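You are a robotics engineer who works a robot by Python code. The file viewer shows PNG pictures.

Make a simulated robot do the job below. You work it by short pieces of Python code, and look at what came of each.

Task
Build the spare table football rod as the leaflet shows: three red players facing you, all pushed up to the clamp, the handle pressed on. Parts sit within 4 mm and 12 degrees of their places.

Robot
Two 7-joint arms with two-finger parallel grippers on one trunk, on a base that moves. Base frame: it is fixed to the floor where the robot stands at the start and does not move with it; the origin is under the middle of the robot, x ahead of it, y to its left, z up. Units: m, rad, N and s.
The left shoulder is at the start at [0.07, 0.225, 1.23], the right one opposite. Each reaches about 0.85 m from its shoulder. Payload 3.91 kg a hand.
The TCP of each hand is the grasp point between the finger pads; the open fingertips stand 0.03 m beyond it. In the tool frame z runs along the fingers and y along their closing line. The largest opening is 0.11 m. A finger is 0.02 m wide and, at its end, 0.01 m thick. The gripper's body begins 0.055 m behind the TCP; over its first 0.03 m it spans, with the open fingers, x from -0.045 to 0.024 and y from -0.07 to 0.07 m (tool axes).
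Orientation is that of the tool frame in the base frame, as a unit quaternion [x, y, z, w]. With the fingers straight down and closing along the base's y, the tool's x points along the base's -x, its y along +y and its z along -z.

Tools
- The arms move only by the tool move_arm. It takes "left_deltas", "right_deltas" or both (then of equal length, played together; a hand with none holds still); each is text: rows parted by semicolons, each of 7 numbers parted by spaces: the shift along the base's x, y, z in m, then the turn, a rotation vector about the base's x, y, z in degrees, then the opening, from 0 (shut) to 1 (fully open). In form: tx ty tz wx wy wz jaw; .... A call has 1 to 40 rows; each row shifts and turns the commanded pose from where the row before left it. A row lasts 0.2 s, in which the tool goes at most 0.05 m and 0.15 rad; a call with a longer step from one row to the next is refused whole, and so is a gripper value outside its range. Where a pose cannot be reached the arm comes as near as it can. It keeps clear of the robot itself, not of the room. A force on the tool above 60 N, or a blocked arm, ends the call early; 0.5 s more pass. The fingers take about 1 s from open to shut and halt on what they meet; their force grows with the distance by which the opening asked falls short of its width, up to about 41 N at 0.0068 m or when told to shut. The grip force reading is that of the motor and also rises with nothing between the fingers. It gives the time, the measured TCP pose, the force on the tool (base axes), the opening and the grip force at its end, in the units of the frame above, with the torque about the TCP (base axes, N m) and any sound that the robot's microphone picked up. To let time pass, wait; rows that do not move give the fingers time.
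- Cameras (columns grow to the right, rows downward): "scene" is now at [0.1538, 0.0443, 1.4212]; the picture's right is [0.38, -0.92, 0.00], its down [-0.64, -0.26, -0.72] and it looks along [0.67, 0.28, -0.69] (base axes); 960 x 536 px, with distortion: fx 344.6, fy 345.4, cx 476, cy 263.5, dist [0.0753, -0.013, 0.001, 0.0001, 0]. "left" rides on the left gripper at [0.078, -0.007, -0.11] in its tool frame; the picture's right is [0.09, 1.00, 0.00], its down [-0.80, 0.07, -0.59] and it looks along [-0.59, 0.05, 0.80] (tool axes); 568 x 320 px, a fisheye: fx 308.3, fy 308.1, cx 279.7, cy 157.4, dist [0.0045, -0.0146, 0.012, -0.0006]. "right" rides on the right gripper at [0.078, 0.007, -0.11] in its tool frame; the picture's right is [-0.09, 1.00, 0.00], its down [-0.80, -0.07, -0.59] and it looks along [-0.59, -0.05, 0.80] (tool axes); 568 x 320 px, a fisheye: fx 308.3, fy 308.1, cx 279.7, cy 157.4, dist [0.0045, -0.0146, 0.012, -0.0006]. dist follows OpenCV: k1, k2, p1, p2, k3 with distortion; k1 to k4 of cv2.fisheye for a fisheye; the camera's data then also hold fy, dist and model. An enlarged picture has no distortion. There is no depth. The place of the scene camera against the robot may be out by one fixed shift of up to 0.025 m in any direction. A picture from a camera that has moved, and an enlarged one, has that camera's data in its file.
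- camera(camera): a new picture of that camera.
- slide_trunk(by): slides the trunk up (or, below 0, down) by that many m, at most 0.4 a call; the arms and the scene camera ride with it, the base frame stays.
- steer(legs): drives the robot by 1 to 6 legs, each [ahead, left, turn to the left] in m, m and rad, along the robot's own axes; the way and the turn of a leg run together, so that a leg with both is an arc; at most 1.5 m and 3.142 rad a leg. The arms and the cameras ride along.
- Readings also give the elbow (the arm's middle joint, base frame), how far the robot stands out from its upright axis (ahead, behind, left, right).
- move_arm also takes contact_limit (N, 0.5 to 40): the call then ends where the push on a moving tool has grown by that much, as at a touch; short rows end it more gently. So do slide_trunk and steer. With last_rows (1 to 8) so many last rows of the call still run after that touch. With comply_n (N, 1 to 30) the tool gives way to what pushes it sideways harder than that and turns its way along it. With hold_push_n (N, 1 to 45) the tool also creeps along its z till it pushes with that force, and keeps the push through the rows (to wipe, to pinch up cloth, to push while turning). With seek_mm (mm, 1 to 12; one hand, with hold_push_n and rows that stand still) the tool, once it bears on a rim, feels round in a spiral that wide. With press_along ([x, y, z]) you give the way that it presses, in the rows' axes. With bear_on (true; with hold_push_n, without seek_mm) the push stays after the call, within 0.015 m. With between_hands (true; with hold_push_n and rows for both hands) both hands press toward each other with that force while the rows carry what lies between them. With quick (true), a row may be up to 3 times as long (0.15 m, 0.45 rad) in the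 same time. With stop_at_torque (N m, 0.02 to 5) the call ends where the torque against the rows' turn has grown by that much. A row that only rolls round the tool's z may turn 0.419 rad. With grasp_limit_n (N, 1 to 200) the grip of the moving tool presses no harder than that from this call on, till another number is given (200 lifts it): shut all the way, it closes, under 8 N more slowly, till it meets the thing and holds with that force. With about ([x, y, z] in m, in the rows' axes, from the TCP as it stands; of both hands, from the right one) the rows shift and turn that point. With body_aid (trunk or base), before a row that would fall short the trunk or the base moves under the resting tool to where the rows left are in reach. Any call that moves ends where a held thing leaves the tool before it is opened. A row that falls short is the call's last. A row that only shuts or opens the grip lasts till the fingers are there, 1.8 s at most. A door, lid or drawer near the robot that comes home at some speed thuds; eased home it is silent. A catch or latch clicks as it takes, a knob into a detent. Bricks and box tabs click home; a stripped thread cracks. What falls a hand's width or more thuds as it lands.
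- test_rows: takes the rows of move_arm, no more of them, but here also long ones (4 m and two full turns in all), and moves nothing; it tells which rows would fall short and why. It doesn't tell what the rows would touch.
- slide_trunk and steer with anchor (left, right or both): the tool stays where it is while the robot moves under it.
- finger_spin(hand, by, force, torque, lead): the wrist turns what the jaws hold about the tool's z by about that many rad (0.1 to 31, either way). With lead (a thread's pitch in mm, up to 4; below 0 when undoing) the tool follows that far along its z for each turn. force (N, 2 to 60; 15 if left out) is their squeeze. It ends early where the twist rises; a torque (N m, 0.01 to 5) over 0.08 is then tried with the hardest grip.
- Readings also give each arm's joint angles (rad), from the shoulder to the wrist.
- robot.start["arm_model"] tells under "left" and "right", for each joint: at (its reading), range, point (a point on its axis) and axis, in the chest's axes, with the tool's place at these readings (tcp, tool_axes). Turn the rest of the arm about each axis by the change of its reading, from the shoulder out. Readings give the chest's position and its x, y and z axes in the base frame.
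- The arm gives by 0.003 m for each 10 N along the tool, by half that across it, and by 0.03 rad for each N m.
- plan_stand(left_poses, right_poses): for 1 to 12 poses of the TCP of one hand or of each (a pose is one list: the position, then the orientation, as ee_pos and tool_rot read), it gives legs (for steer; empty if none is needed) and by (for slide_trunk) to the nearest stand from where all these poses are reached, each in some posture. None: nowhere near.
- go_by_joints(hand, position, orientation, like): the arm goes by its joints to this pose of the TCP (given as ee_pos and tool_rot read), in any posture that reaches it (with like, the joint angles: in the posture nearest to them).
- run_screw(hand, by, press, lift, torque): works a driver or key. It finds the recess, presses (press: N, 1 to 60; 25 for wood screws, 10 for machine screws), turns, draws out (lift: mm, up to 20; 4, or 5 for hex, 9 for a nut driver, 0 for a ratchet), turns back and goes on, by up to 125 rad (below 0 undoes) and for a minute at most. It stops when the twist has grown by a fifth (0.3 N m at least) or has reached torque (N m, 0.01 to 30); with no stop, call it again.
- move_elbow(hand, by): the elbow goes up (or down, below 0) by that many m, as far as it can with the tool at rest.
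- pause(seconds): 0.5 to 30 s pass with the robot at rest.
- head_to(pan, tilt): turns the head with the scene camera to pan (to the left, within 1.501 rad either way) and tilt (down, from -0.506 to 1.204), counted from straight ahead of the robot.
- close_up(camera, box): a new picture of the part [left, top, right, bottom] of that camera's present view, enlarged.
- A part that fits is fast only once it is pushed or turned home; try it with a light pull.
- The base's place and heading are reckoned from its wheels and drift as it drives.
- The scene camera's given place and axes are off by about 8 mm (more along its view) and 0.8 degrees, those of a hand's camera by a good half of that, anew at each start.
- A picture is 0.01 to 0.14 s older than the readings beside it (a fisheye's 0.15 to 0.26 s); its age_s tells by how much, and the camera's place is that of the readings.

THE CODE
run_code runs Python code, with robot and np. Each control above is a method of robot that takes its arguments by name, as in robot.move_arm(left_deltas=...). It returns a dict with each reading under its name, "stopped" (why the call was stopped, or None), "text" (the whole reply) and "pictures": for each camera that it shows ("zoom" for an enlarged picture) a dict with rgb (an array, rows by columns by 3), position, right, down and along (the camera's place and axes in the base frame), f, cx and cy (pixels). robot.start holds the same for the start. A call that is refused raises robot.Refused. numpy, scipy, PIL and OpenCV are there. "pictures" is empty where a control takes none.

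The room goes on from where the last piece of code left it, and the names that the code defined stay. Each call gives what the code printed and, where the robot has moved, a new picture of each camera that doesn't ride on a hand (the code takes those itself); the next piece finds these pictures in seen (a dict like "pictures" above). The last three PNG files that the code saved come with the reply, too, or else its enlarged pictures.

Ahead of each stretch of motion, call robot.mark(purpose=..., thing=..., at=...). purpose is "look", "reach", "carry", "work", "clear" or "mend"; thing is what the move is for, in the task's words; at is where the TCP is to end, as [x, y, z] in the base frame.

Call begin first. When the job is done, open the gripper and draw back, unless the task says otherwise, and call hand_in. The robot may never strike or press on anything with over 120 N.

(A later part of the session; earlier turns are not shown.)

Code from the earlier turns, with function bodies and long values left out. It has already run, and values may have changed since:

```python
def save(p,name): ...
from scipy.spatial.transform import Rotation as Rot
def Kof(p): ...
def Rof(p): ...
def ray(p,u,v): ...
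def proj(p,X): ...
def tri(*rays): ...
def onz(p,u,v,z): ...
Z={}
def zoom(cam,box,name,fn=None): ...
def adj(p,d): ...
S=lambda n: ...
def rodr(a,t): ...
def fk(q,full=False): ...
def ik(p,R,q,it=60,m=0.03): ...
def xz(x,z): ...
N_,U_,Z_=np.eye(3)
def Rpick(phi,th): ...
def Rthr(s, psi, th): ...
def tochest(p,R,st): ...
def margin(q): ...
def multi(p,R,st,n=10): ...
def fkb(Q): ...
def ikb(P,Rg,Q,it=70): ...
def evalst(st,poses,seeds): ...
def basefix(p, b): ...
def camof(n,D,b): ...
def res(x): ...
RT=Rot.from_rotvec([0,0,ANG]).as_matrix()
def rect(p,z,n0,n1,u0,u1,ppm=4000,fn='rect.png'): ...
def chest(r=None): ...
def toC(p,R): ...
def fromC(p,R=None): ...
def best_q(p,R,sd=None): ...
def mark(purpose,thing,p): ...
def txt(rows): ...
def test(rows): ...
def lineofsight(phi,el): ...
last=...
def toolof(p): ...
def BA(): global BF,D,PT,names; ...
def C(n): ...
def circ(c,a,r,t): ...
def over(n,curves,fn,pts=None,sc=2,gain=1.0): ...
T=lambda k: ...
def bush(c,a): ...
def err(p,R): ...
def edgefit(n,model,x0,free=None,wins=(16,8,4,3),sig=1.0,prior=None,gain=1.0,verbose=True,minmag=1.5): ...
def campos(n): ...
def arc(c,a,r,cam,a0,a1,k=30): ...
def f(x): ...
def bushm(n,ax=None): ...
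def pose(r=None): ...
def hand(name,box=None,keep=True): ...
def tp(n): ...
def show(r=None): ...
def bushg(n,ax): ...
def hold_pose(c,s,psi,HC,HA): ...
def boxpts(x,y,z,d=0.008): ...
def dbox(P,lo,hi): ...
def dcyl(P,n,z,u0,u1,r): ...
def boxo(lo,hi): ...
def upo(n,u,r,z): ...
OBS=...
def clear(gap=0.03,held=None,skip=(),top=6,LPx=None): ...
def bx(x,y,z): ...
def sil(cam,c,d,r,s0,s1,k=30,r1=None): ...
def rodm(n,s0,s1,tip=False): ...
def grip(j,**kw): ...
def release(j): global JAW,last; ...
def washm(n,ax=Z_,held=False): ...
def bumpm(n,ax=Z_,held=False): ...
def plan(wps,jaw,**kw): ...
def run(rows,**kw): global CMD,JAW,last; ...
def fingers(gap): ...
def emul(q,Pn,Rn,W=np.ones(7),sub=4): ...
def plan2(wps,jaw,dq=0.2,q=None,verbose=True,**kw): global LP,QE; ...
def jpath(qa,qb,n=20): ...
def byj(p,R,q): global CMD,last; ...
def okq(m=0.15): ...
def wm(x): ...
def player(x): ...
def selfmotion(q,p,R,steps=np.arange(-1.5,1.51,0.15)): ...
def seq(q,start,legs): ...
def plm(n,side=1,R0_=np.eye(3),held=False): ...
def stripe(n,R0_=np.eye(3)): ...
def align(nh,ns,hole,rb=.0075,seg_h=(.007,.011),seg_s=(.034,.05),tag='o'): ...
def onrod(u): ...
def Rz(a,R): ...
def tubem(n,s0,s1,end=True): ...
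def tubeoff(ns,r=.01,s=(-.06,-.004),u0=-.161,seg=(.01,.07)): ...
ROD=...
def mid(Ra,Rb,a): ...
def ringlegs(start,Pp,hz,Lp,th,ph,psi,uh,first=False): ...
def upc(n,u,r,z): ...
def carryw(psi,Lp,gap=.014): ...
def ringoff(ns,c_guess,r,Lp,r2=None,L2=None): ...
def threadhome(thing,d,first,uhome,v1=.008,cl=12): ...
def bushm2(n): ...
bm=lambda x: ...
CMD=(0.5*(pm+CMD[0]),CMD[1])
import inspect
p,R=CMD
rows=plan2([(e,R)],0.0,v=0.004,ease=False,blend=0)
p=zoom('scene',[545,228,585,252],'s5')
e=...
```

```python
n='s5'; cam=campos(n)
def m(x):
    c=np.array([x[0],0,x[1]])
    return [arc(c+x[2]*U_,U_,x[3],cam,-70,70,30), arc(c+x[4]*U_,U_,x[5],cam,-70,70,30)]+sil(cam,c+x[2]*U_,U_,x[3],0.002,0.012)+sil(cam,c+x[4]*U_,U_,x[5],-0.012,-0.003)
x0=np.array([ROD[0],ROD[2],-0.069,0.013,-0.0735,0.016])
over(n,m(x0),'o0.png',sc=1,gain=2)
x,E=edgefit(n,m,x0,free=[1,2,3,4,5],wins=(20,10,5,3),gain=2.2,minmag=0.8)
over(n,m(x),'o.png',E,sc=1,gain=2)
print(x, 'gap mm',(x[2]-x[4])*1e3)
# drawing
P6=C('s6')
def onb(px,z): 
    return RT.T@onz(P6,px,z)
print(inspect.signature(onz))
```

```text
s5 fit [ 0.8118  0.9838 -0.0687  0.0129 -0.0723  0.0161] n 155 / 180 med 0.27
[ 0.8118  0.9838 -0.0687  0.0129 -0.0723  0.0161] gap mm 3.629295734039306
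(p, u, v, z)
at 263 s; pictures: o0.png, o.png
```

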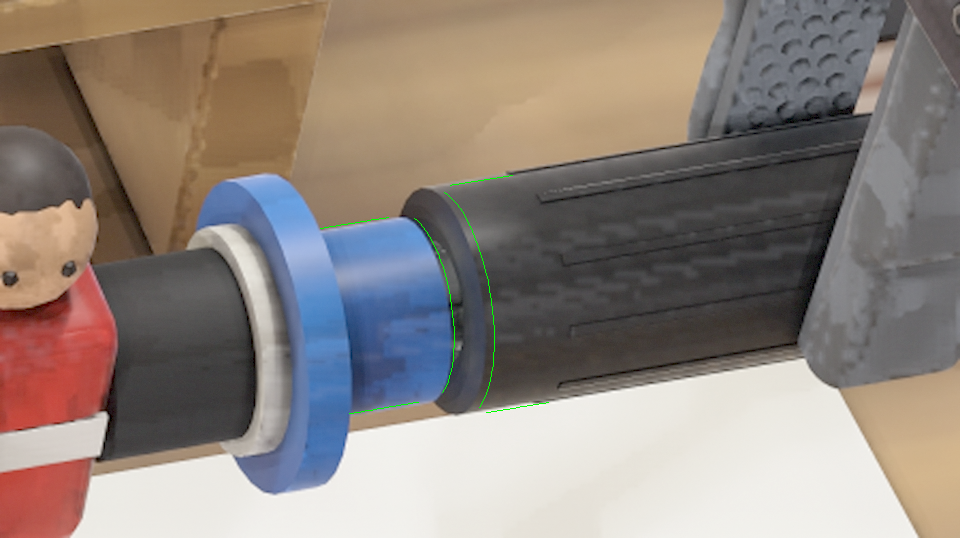

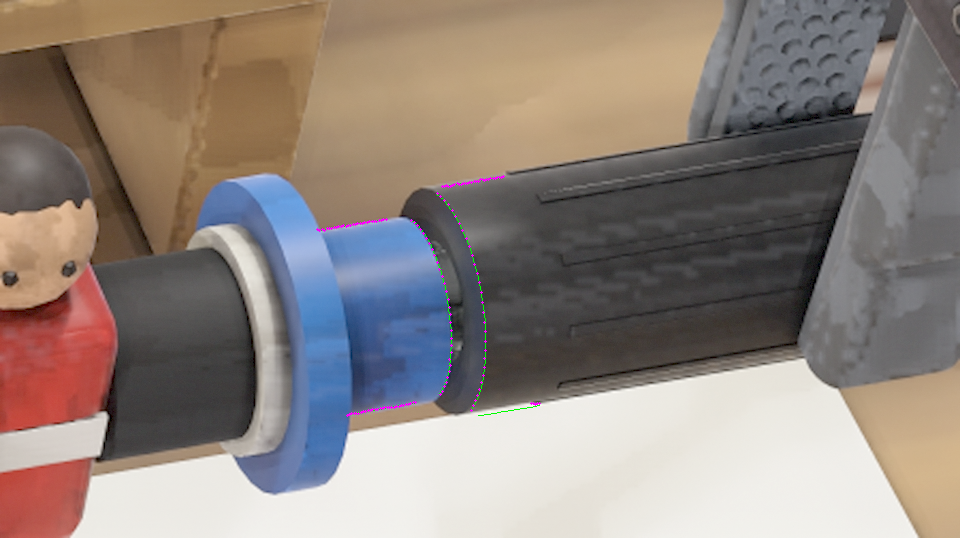

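```python
a=RT.T@onz(P6,278,243.5,0.8605); b=RT.T@onz(P6,294.5,241,0.8605); print('sheet gap mm',(a-b)*1e3)
p,R=CMD
e=np.array([p[0],-0.1320,p[2]+0.0004])
mark('work','try the handle with a light pull',e)
run(plan2([(e,R)],0.0,v=0.002,ease=False,blend=0))
print(pose()[0])
p=zoom('scene',[545,228,585,252],'s7')
n='s7'; cam=campos(n)
x,E=edgefit(n,m,x,free=[1,2,3,4,5],wins=(20,10,5,3),gain=2.2,minmag=0.8)
over(n,m(x),'o.png',E,sc=1,gain=2)
print(x, 'gap mm',(x[2]-x[4])*1e3)
```

```text
sheet gap mm [0.0845 3.2579 0.    ]
5 rows (4.0 unslowed) end q [ 1.19  1.4  -1.51  1.32 -1.26  0.01  0.36] margins [1.77 1.17 1.06 1.19 0.21 2.   2.62]
t 264.3 stop None | p [ 0.812  -0.1288  1.013 ] F [-1.7  2.2 -0.4] T [-0.18  0.17 -0.01] gap 0.03 grip 41.0 
   q [1.19, 1.4, -1.51, 1.307, -1.257, 0.017, 0.354] []
   miss mm [-0.3   3.18  0.6 ] deg [-0.37  0.44  0.17]
[ 0.812  -0.1288  1.013 ]
s7 fit [ 0.8118  0.9837 -0.0686  0.0129 -0.0723  0.0162] n 153 / 180 med 0.26
[ 0.8118  0.9837 -0.0686  0.0129 -0.0723  0.0162] gap mm 3.6392469857724903
at 264 s; pictures: scene, s7.png, o.png
```

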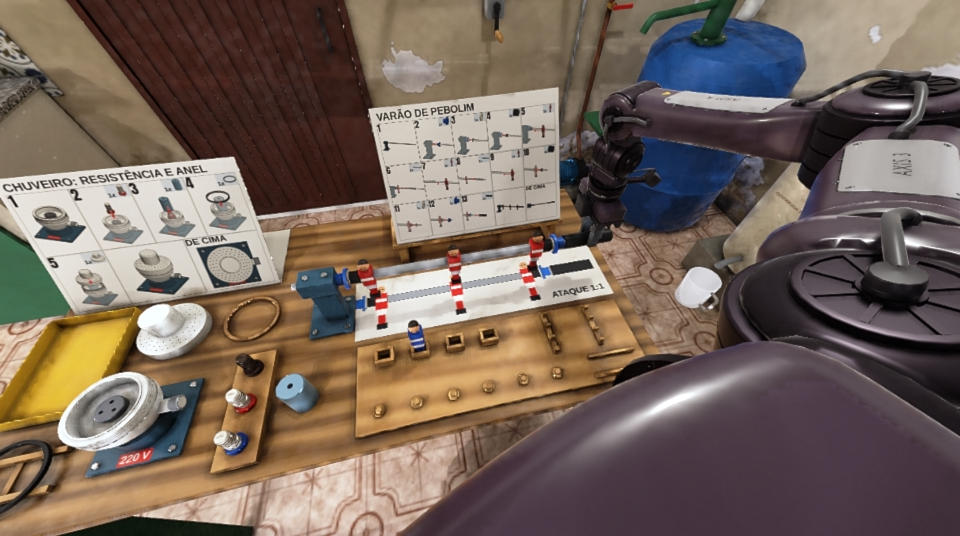

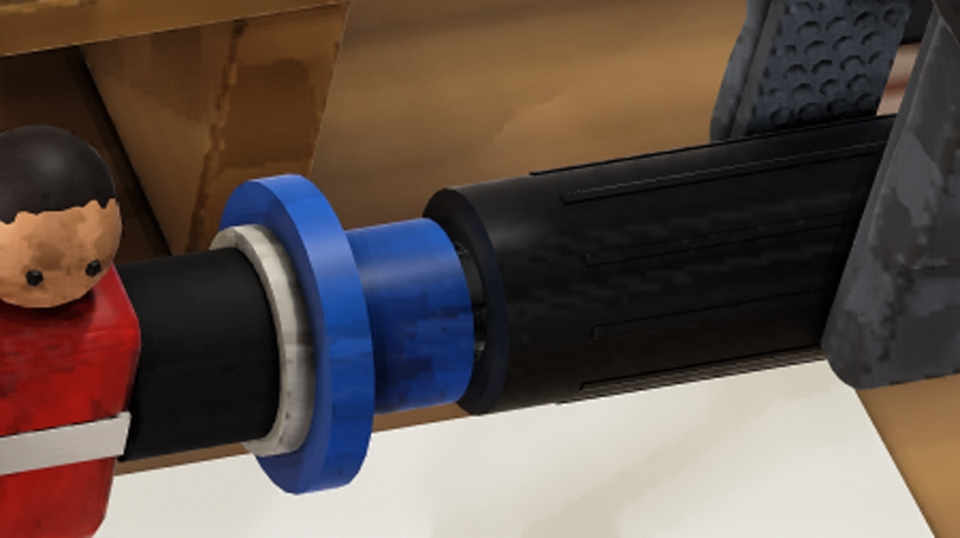

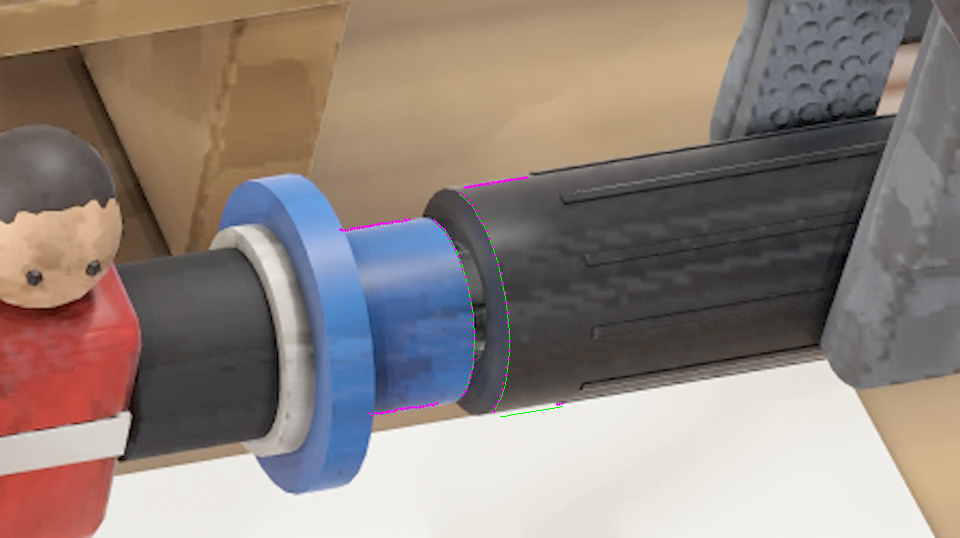

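```python
p,R=CMD
e=p+np.array([0,-0.003,0])
run(plan2([(e,R)],0.0,v=0.0015,ease=False,blend=0))
print(pose()[0])
p=zoom('scene',[545,228,585,252],'s7')
n='s7'; cam=campos(n)
x,E=edgefit(n,m,x,free=[1,2,3,4,5],wins=(20,10,5,3),gain=2.2,minmag=0.8)
print(x, 'gap mm',(x[2]-x[4])*1e3)
print(list(OBS.keys()))
```

```text
3 rows (2.0 unslowed) end q [ 1.19  1.41 -1.51  1.31 -1.25  0.02  0.35] margins [1.78 1.16 1.06 1.2  0.21 1.99 2.64]
t 265.1 stop None | p [ 0.8119 -0.129   1.013 ] F [-1.4  5.8 -1.4] T [-0.04  0.11 -0.07] gap 0.0301 grip 40.8 
   q [1.187, 1.405, -1.508, 1.309, -1.248, 0.024, 0.351] []
   miss mm [-0.43  6.01  0.6 ] deg [0.19 0.31 0.26]
[ 0.8119 -0.129   1.013 ]
s7 fit [ 0.8118  0.9836 -0.0686  0.0129 -0.0723  0.0161] n 154 / 180 med 0.25
[ 0.8118  0.9836 -0.0686  0.0129 -0.0723  0.0161] gap mm 3.659110653032177
['table', 'board', 'rod', 'clamp', 'leaf', 'pB', 'sock', 'pegs', 'blue', 'P1', 'st', 'cr', 'T1', 'P2', 'T2', 'P3', 'K2', 'W2', 'B2']
at 265 s; pictures: scene, s7.png
```

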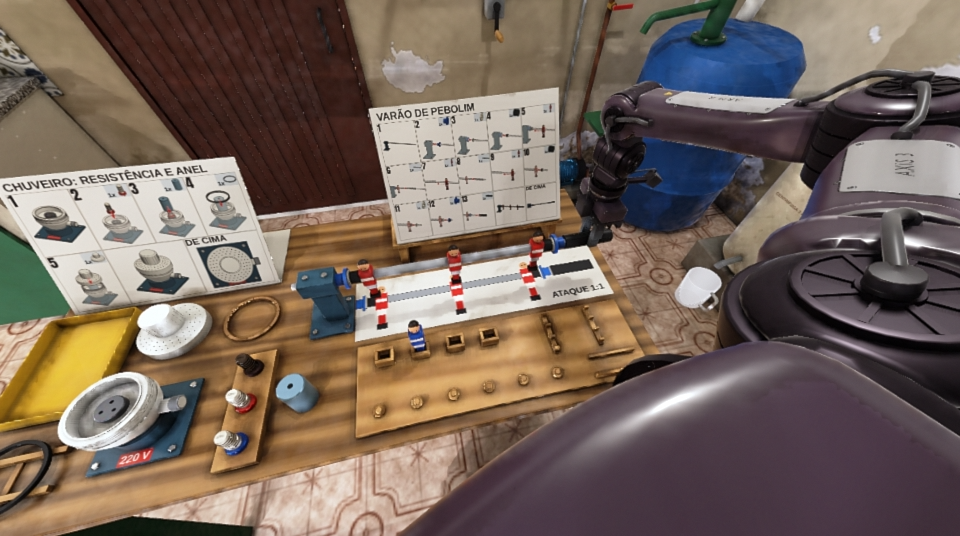

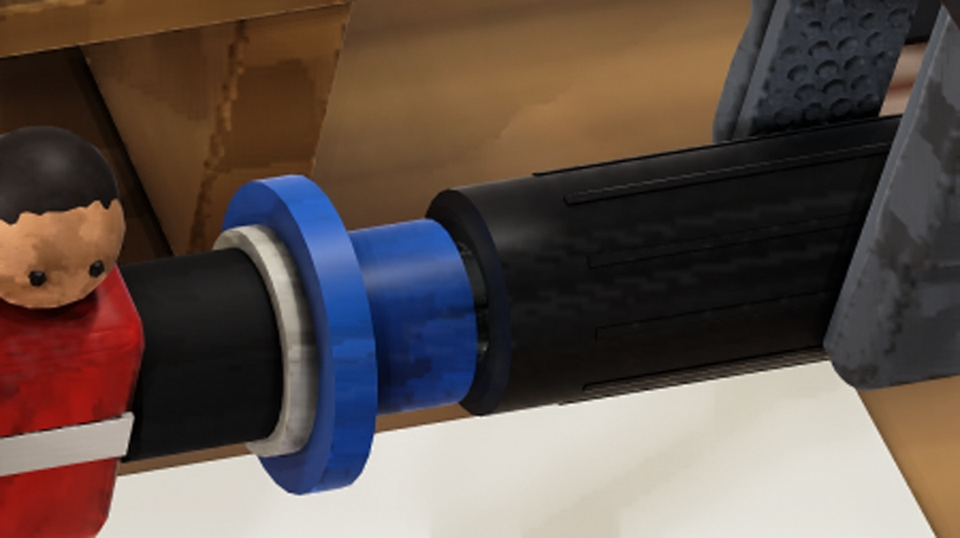

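```python
p,R=CMD
best=None
for e in ([0.76,-0.20,1.12],[0.78,-0.20,1.11],[0.74,-0.22,1.10],[0.75,-0.18,1.10]):
    w=[(p+np.array([0,-0.005,0.05]),R),(np.array(e),R)]
    JAW=0.55
    rows=plan2(w,[0.7,1.0],v=0.03); print(e,okq(0.1))
    if okq(0.1) and best is None: best=(w,e)
JAW=0.0
print(best)
```

```text
7 rows (4.9 unslowed) end q [ 1.33  1.7  -1.39  1.5  -1.51  0.03  0.25] margins [ 1.64  0.87  1.07  1.02 -0.05  1.97  2.66]
[0.76, -0.2, 1.12] False
7 rows (4.4 unslowed) end q [ 1.33  1.63 -1.4   1.4  -1.5   0.03  0.22] margins [ 1.64  0.94  1.07  1.12 -0.03  1.98  2.66]
[0.78, -0.2, 1.11] False
8 rows (5.5 unslowed) end q [ 1.28  1.77 -1.44  1.54 -1.42  0.06  0.22] margins [1.68 0.79 1.07 0.98 0.05 1.95 2.66]
[0.74, -0.22, 1.1] False
7 rows (4.4 unslowed) end q [ 1.3   1.71 -1.43  1.59 -1.44  0.03  0.33] margins [1.67 0.85 1.07 0.92 0.03 1.97 2.66]
[0.75, -0.18, 1.1] False
None
at 265 s; pictures: none, as the robot has not moved
```

```python
p,R=CMD
cands=[]
for e in ([0.75,-0.19,1.11],):
  for rv in ([0,0,0],[0,15,0],[0,-15,0],[15,0,0],[-15,0,0],[-12,-12,0],[12,-12,0]):
    R2=Rot.from_rotvec(np.radians(rv)).as_matrix()@R; R1=Rot.from_rotvec(np.radians(rv)*0.3).as_matrix()@R
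    w=[(p+np.array([-0.002,-0.005,0.045]),R1),(np.array(e),R2)]
    JAW=0.55
    print(e,rv,end=' '); rows=plan2(w,[0.7,1.0],v=0.03)
JAW=0.0
```

```text
[0.75, -0.19, 1.11] [0, 0, 0] 7 rows (4.7 unslowed) end q [ 1.31  1.73 -1.41  1.57 -1.47  0.04  0.3 ] margins [ 1.66  0.84  1.07  0.94 -0.01  1.97  2.66]
[0.75, -0.19, 1.11] [0, 15, 0] 7 rows (4.7 unslowed) end q [ 1.37  1.48 -1.43  1.22 -1.76  0.05  0.17] margins [ 1.6   1.08  1.07  1.18 -0.29  1.95  2.67]
[0.75, -0.19, 1.11] [0, -15, 0] 7 rows (4.7 unslowed) end q [ 1.27  1.94 -1.47  1.83 -1.13 -0.03  0.35] margins [1.69 0.62 1.07 0.68 0.2  1.97 2.62]
[0.75, -0.19, 1.11] [15, 0, 0] 7 rows (4.7 unslowed) end q [ 1.28  1.76 -1.43  1.45 -1.4   0.33  0.15] margins [1.68 0.81 1.07 1.07 0.07 1.68 2.67]
[0.75, -0.19, 1.11] [-15, 0, 0] 7 rows (4.7 unslowed) end q [ 1.32  1.65 -1.42  1.65 -1.59 -0.23  0.46] margins [ 1.64  0.92  1.07  0.87 -0.12  1.78  2.54]
[0.75, -0.19, 1.11] [-12, -12, 0] 7 rows (4.7 unslowed) end q [ 1.28  1.83 -1.44  1.84 -1.31 -0.25  0.46] margins [1.69 0.73 1.07 0.67 0.14 1.76 2.54]
[0.75, -0.19, 1.11] [12, -12, 0] 7 rows (4.7 unslowed) end q [ 1.28  1.94 -1.48  1.7  -1.11  0.23  0.26] margins [1.69 0.63 1.07 0.82 0.21 1.78 2.65]
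at 265 s; pictures: none, as the robot has not moved
```

```python
p,R=CMD
rv=np.array([0,-12.,0]); e=np.array([0.75,-0.19,1.11])
R2=Rot.from_rotvec(np.radians(rv)).as_matrix()@R; R1=Rot.from_rotvec(np.radians(rv)*0.25).as_matrix()@R
w=[(p+np.array([-0.001,-0.005,0.045]),R1),(e,R2)]
JAW=0.6
rows=plan2(w,[0.8,1.0],v=0.025)
OBS['H']=lambda W: np.hypot(np.maximum(np.hypot(W[:,0]-ROD[0],W[:,2]-ROD[2])-0.0165,0),np.maximum(np.abs(W[:,1]+0.128)-0.056,0))
clear(gap=0.066)
r=test(rows)
assert 'every row' in r['text']
mark('clear','handle',e)
release(0.6)
run(rows)
print(last['text'].split('\n')[-1], pose()[0])
```

```text
8 rows (5.6 unslowed) end q [ 1.28  1.9  -1.45  1.78 -1.2  -0.01  0.35] margins [1.69 0.66 1.07 0.73 0.17 1.99 2.63]
clearance: fing/H 16@0, fing/rod 26@0, body/leaf 48@0, back/leaf 58@0, fing/B2 58@0, fing/leaf 63@0
8 rows: every row is in reach
open 0.0661 None
t 269.0 stop None | p [ 0.7499 -0.1889  1.1115] F [1.2 0.3 0.4] T [-0.01  0.02 -0.02] gap 0.1088 grip 0.0 
   q [1.241, 1.904, -1.421, 1.787, -1.196, -0.002, 0.353] []
   miss mm [-0.13  1.06  1.5 ] deg [0.07 0.25 0.  ]
head pan, tilt: [-0.648, 0.901] [ 0.7499 -0.1889  1.1115]
at 269 s; pictures: scene
```

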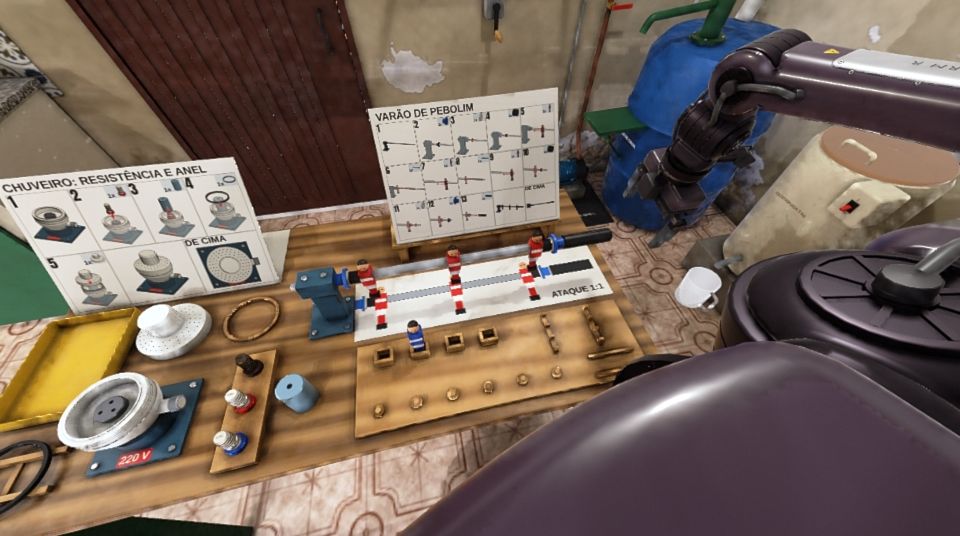

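```python
zoom('scene',[295,245,425,335],'f1')
zoom('scene',[410,225,520,320],'f2')
zoom('scene',[505,210,625,305],'f3')
```

```text
at 269 s; pictures: f1.png, f2.png, f3.png
```

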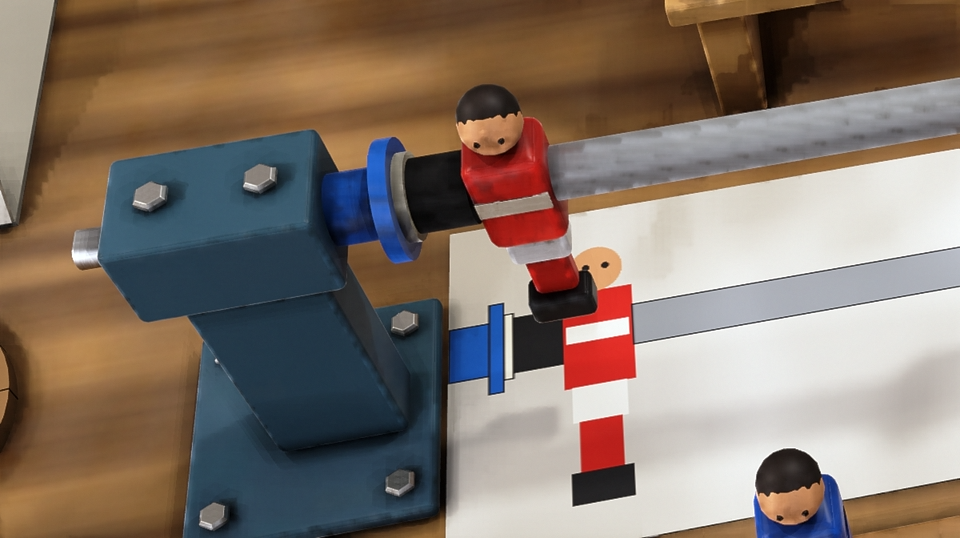

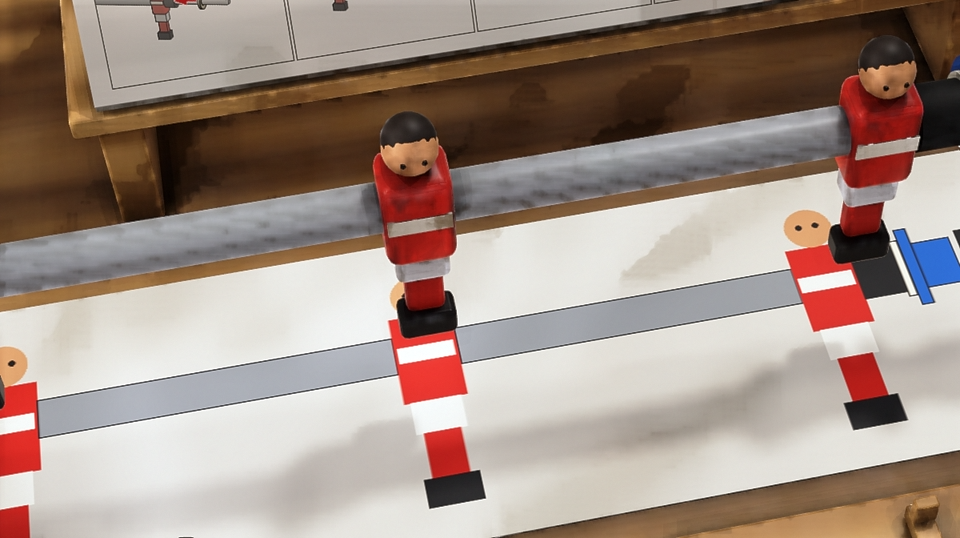

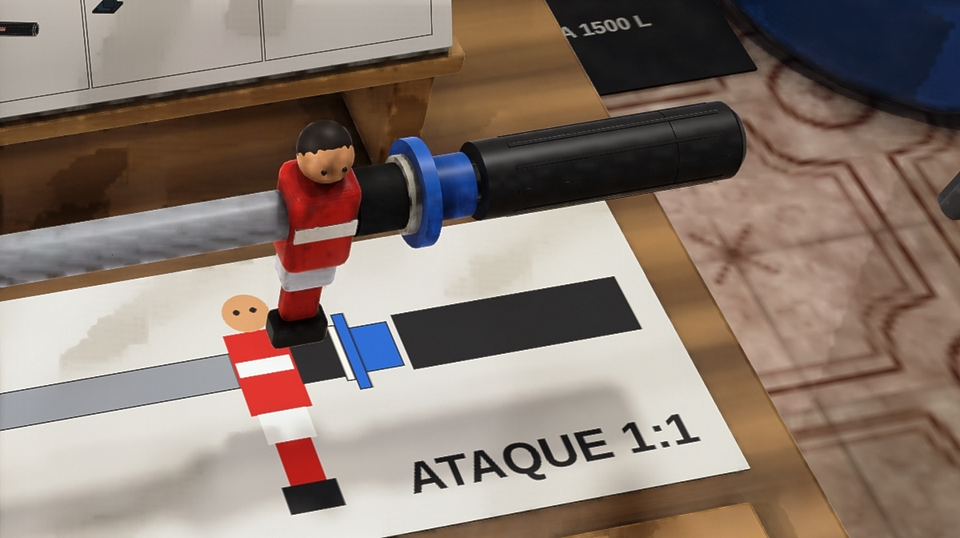

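```python
zoom('scene',[365,85,565,250],'f4')
zoom('scene',[290,205,650,440],'f5')
zoom('scene',[490,175,565,225],'f6')
```

```text
at 269 s; pictures: f4.png, f5.png, f6.png
```

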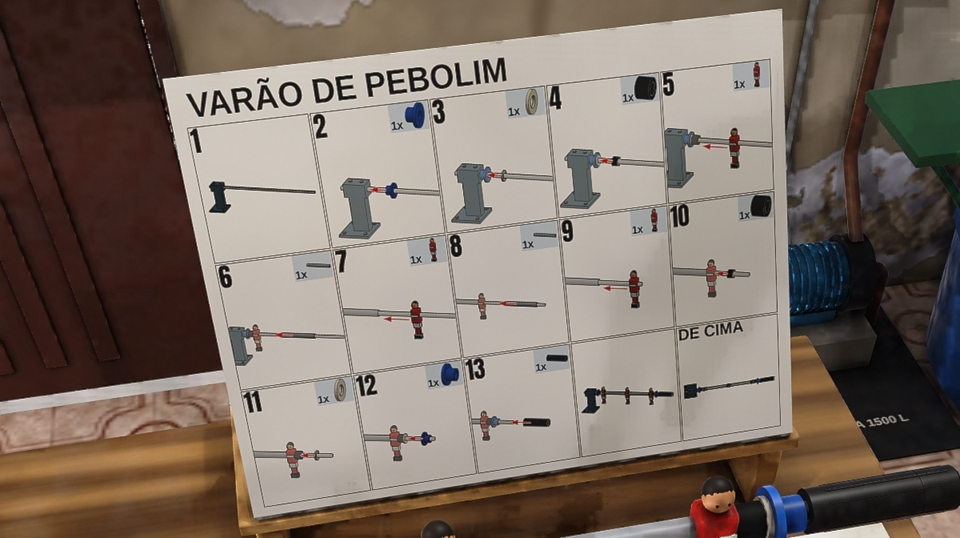

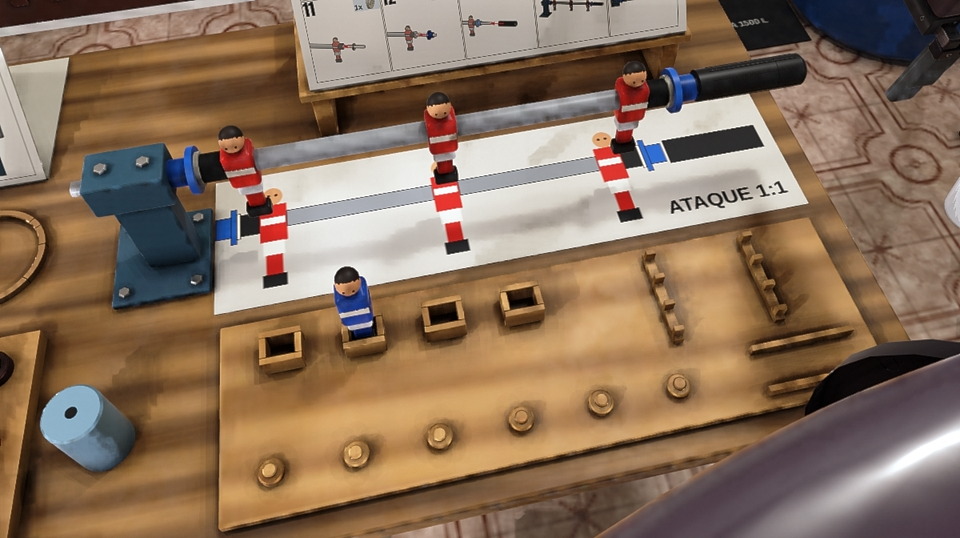

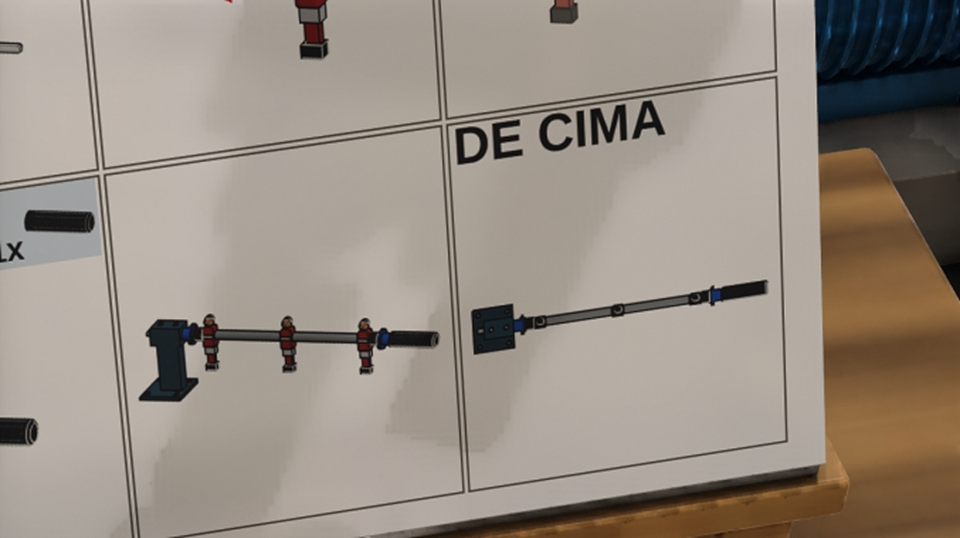

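```python
def onu(n,px,u):
    p=C(n); o=RT.T@p['position']; a=RT.T@onz(p,px[0],px[1],0.9); d=a-o; return o+d*(u-o[1])/d[1]
def headang(n,px,rh):
    p=C(n); o=RT.T@p['position']; a=RT.T@onz(p,px[0],px[1],0.9); d=a-o; d/=np.linalg.norm(d)
    ts=np.linspace(.5,1.0,5001); X=o+ts[:,None]*d; r=np.hypot(X[:,0]-ROD[0],X[:,2]-ROD[2]); i=np.argmax(r<rh)
    return X[i],np.degrees(np.arctan2(X[i,0]-ROD[0],X[i,2]-ROD[2]))
# head height from the 1:1 sheet
a=RT.T@onz(C('f2'),807,228,.8605); b=RT.T@onz(C('f2'),795,287,.8605); print('sheet head-axis',(a-b)*1e3)
rh=abs((a-b)[0])
for n,px in (('f1',(490,120)),('f2',(409,145)),('f2',(887,68))):
    print(headang(n,px,rh))
# sheet places of the players (stripe centres) from the sheet's left edge
e0=RT.T@onz(C('f1'),449,356,.8605)
for n,px in (('f1',(598,331)),('f2',(426,352)),('f2',(826,282)),('f3',(401,342))):
    print('sheet from clamp mm',(e0-RT.T@onz(C(n),*px,.8605))[1]*1e3, 'u',(RT.T@onz(C(n),*px,.8605))[1])
print(e0)
```

```text
Traceback (most recent call last):
  File "code130", line 8, in <module>
    a=RT.T@onz(C('f2'),807,228,.8605); b=RT.T@onz(C('f2'),795,287,.8605); print('sheet head-axis',(a-b)*1e3)
               ~^^^^^^
  File "code19", line 29, in C
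    def C(n): return camof(n,D,BF)
                     ~~~~~^^^^^^^^
  File "code14", line 16, in camof
    p=adj(Z[n],D[ci[n[0]]]); return basefix(p,b) if n[1]=='0' else p
                 ~~^^^^^^
KeyError: 'f'
at 269 s; pictures: none, as the robot has not moved
```

```python
for i in '123': Z['sf'+i]=Z['f'+i]
a=RT.T@onz(C('sf2'),807,228,.8605); b=RT.T@onz(C('sf2'),818,279,.8605); print('sheet head-axis',(a-b)*1e3)
rh=abs((a-b)[0])
for n,px in (('sf1',(490,120)),('sf2',(409,145)),('sf2',(887,68))):
    print(headang(n,px,rh))
e0=RT.T@onz(C('sf1'),449,356,.8605)
for n,px in (('sf1',(598,331)),('sf2',(426,352)),('sf2',(826,282)),('sf3',(396,342)),('sf3',(402,341))):
    print('sheet from clamp mm',(e0-RT.T@onz(C(n),*px,.8605))[1]*1e3, 'u',(RT.T@onz(C(n),*px,.8605))[1])
print(e0)
```

```text
sheet head-axis [29.2062 -3.4575  0.    ]
(array([0.8132, 0.3639, 1.0132]), np.float64(2.692071084099792))
(array([0.8137, 0.1786, 1.0131]), np.float64(3.762875140273101))
(array([ 0.8141, -0.0075,  1.0131]), np.float64(4.520061192450508))
sheet from clamp mm 58.832597951359475 u 0.3607680364483073
sheet from clamp mm 240.91185161769334 u 0.17868878278197342
sheet from clamp mm 423.0390741218279 u -0.0034384397221611054
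sheet from clamp mm 485.4486033166496 u -0.06584796891698289
sheet from clamp mm 488.2889147905093 u -0.06868828039084253
[0.826  0.4196 0.8605]
at 269 s; pictures: none, as the robot has not moved
```

Request:
hand_in()

```text
Handed in.
```

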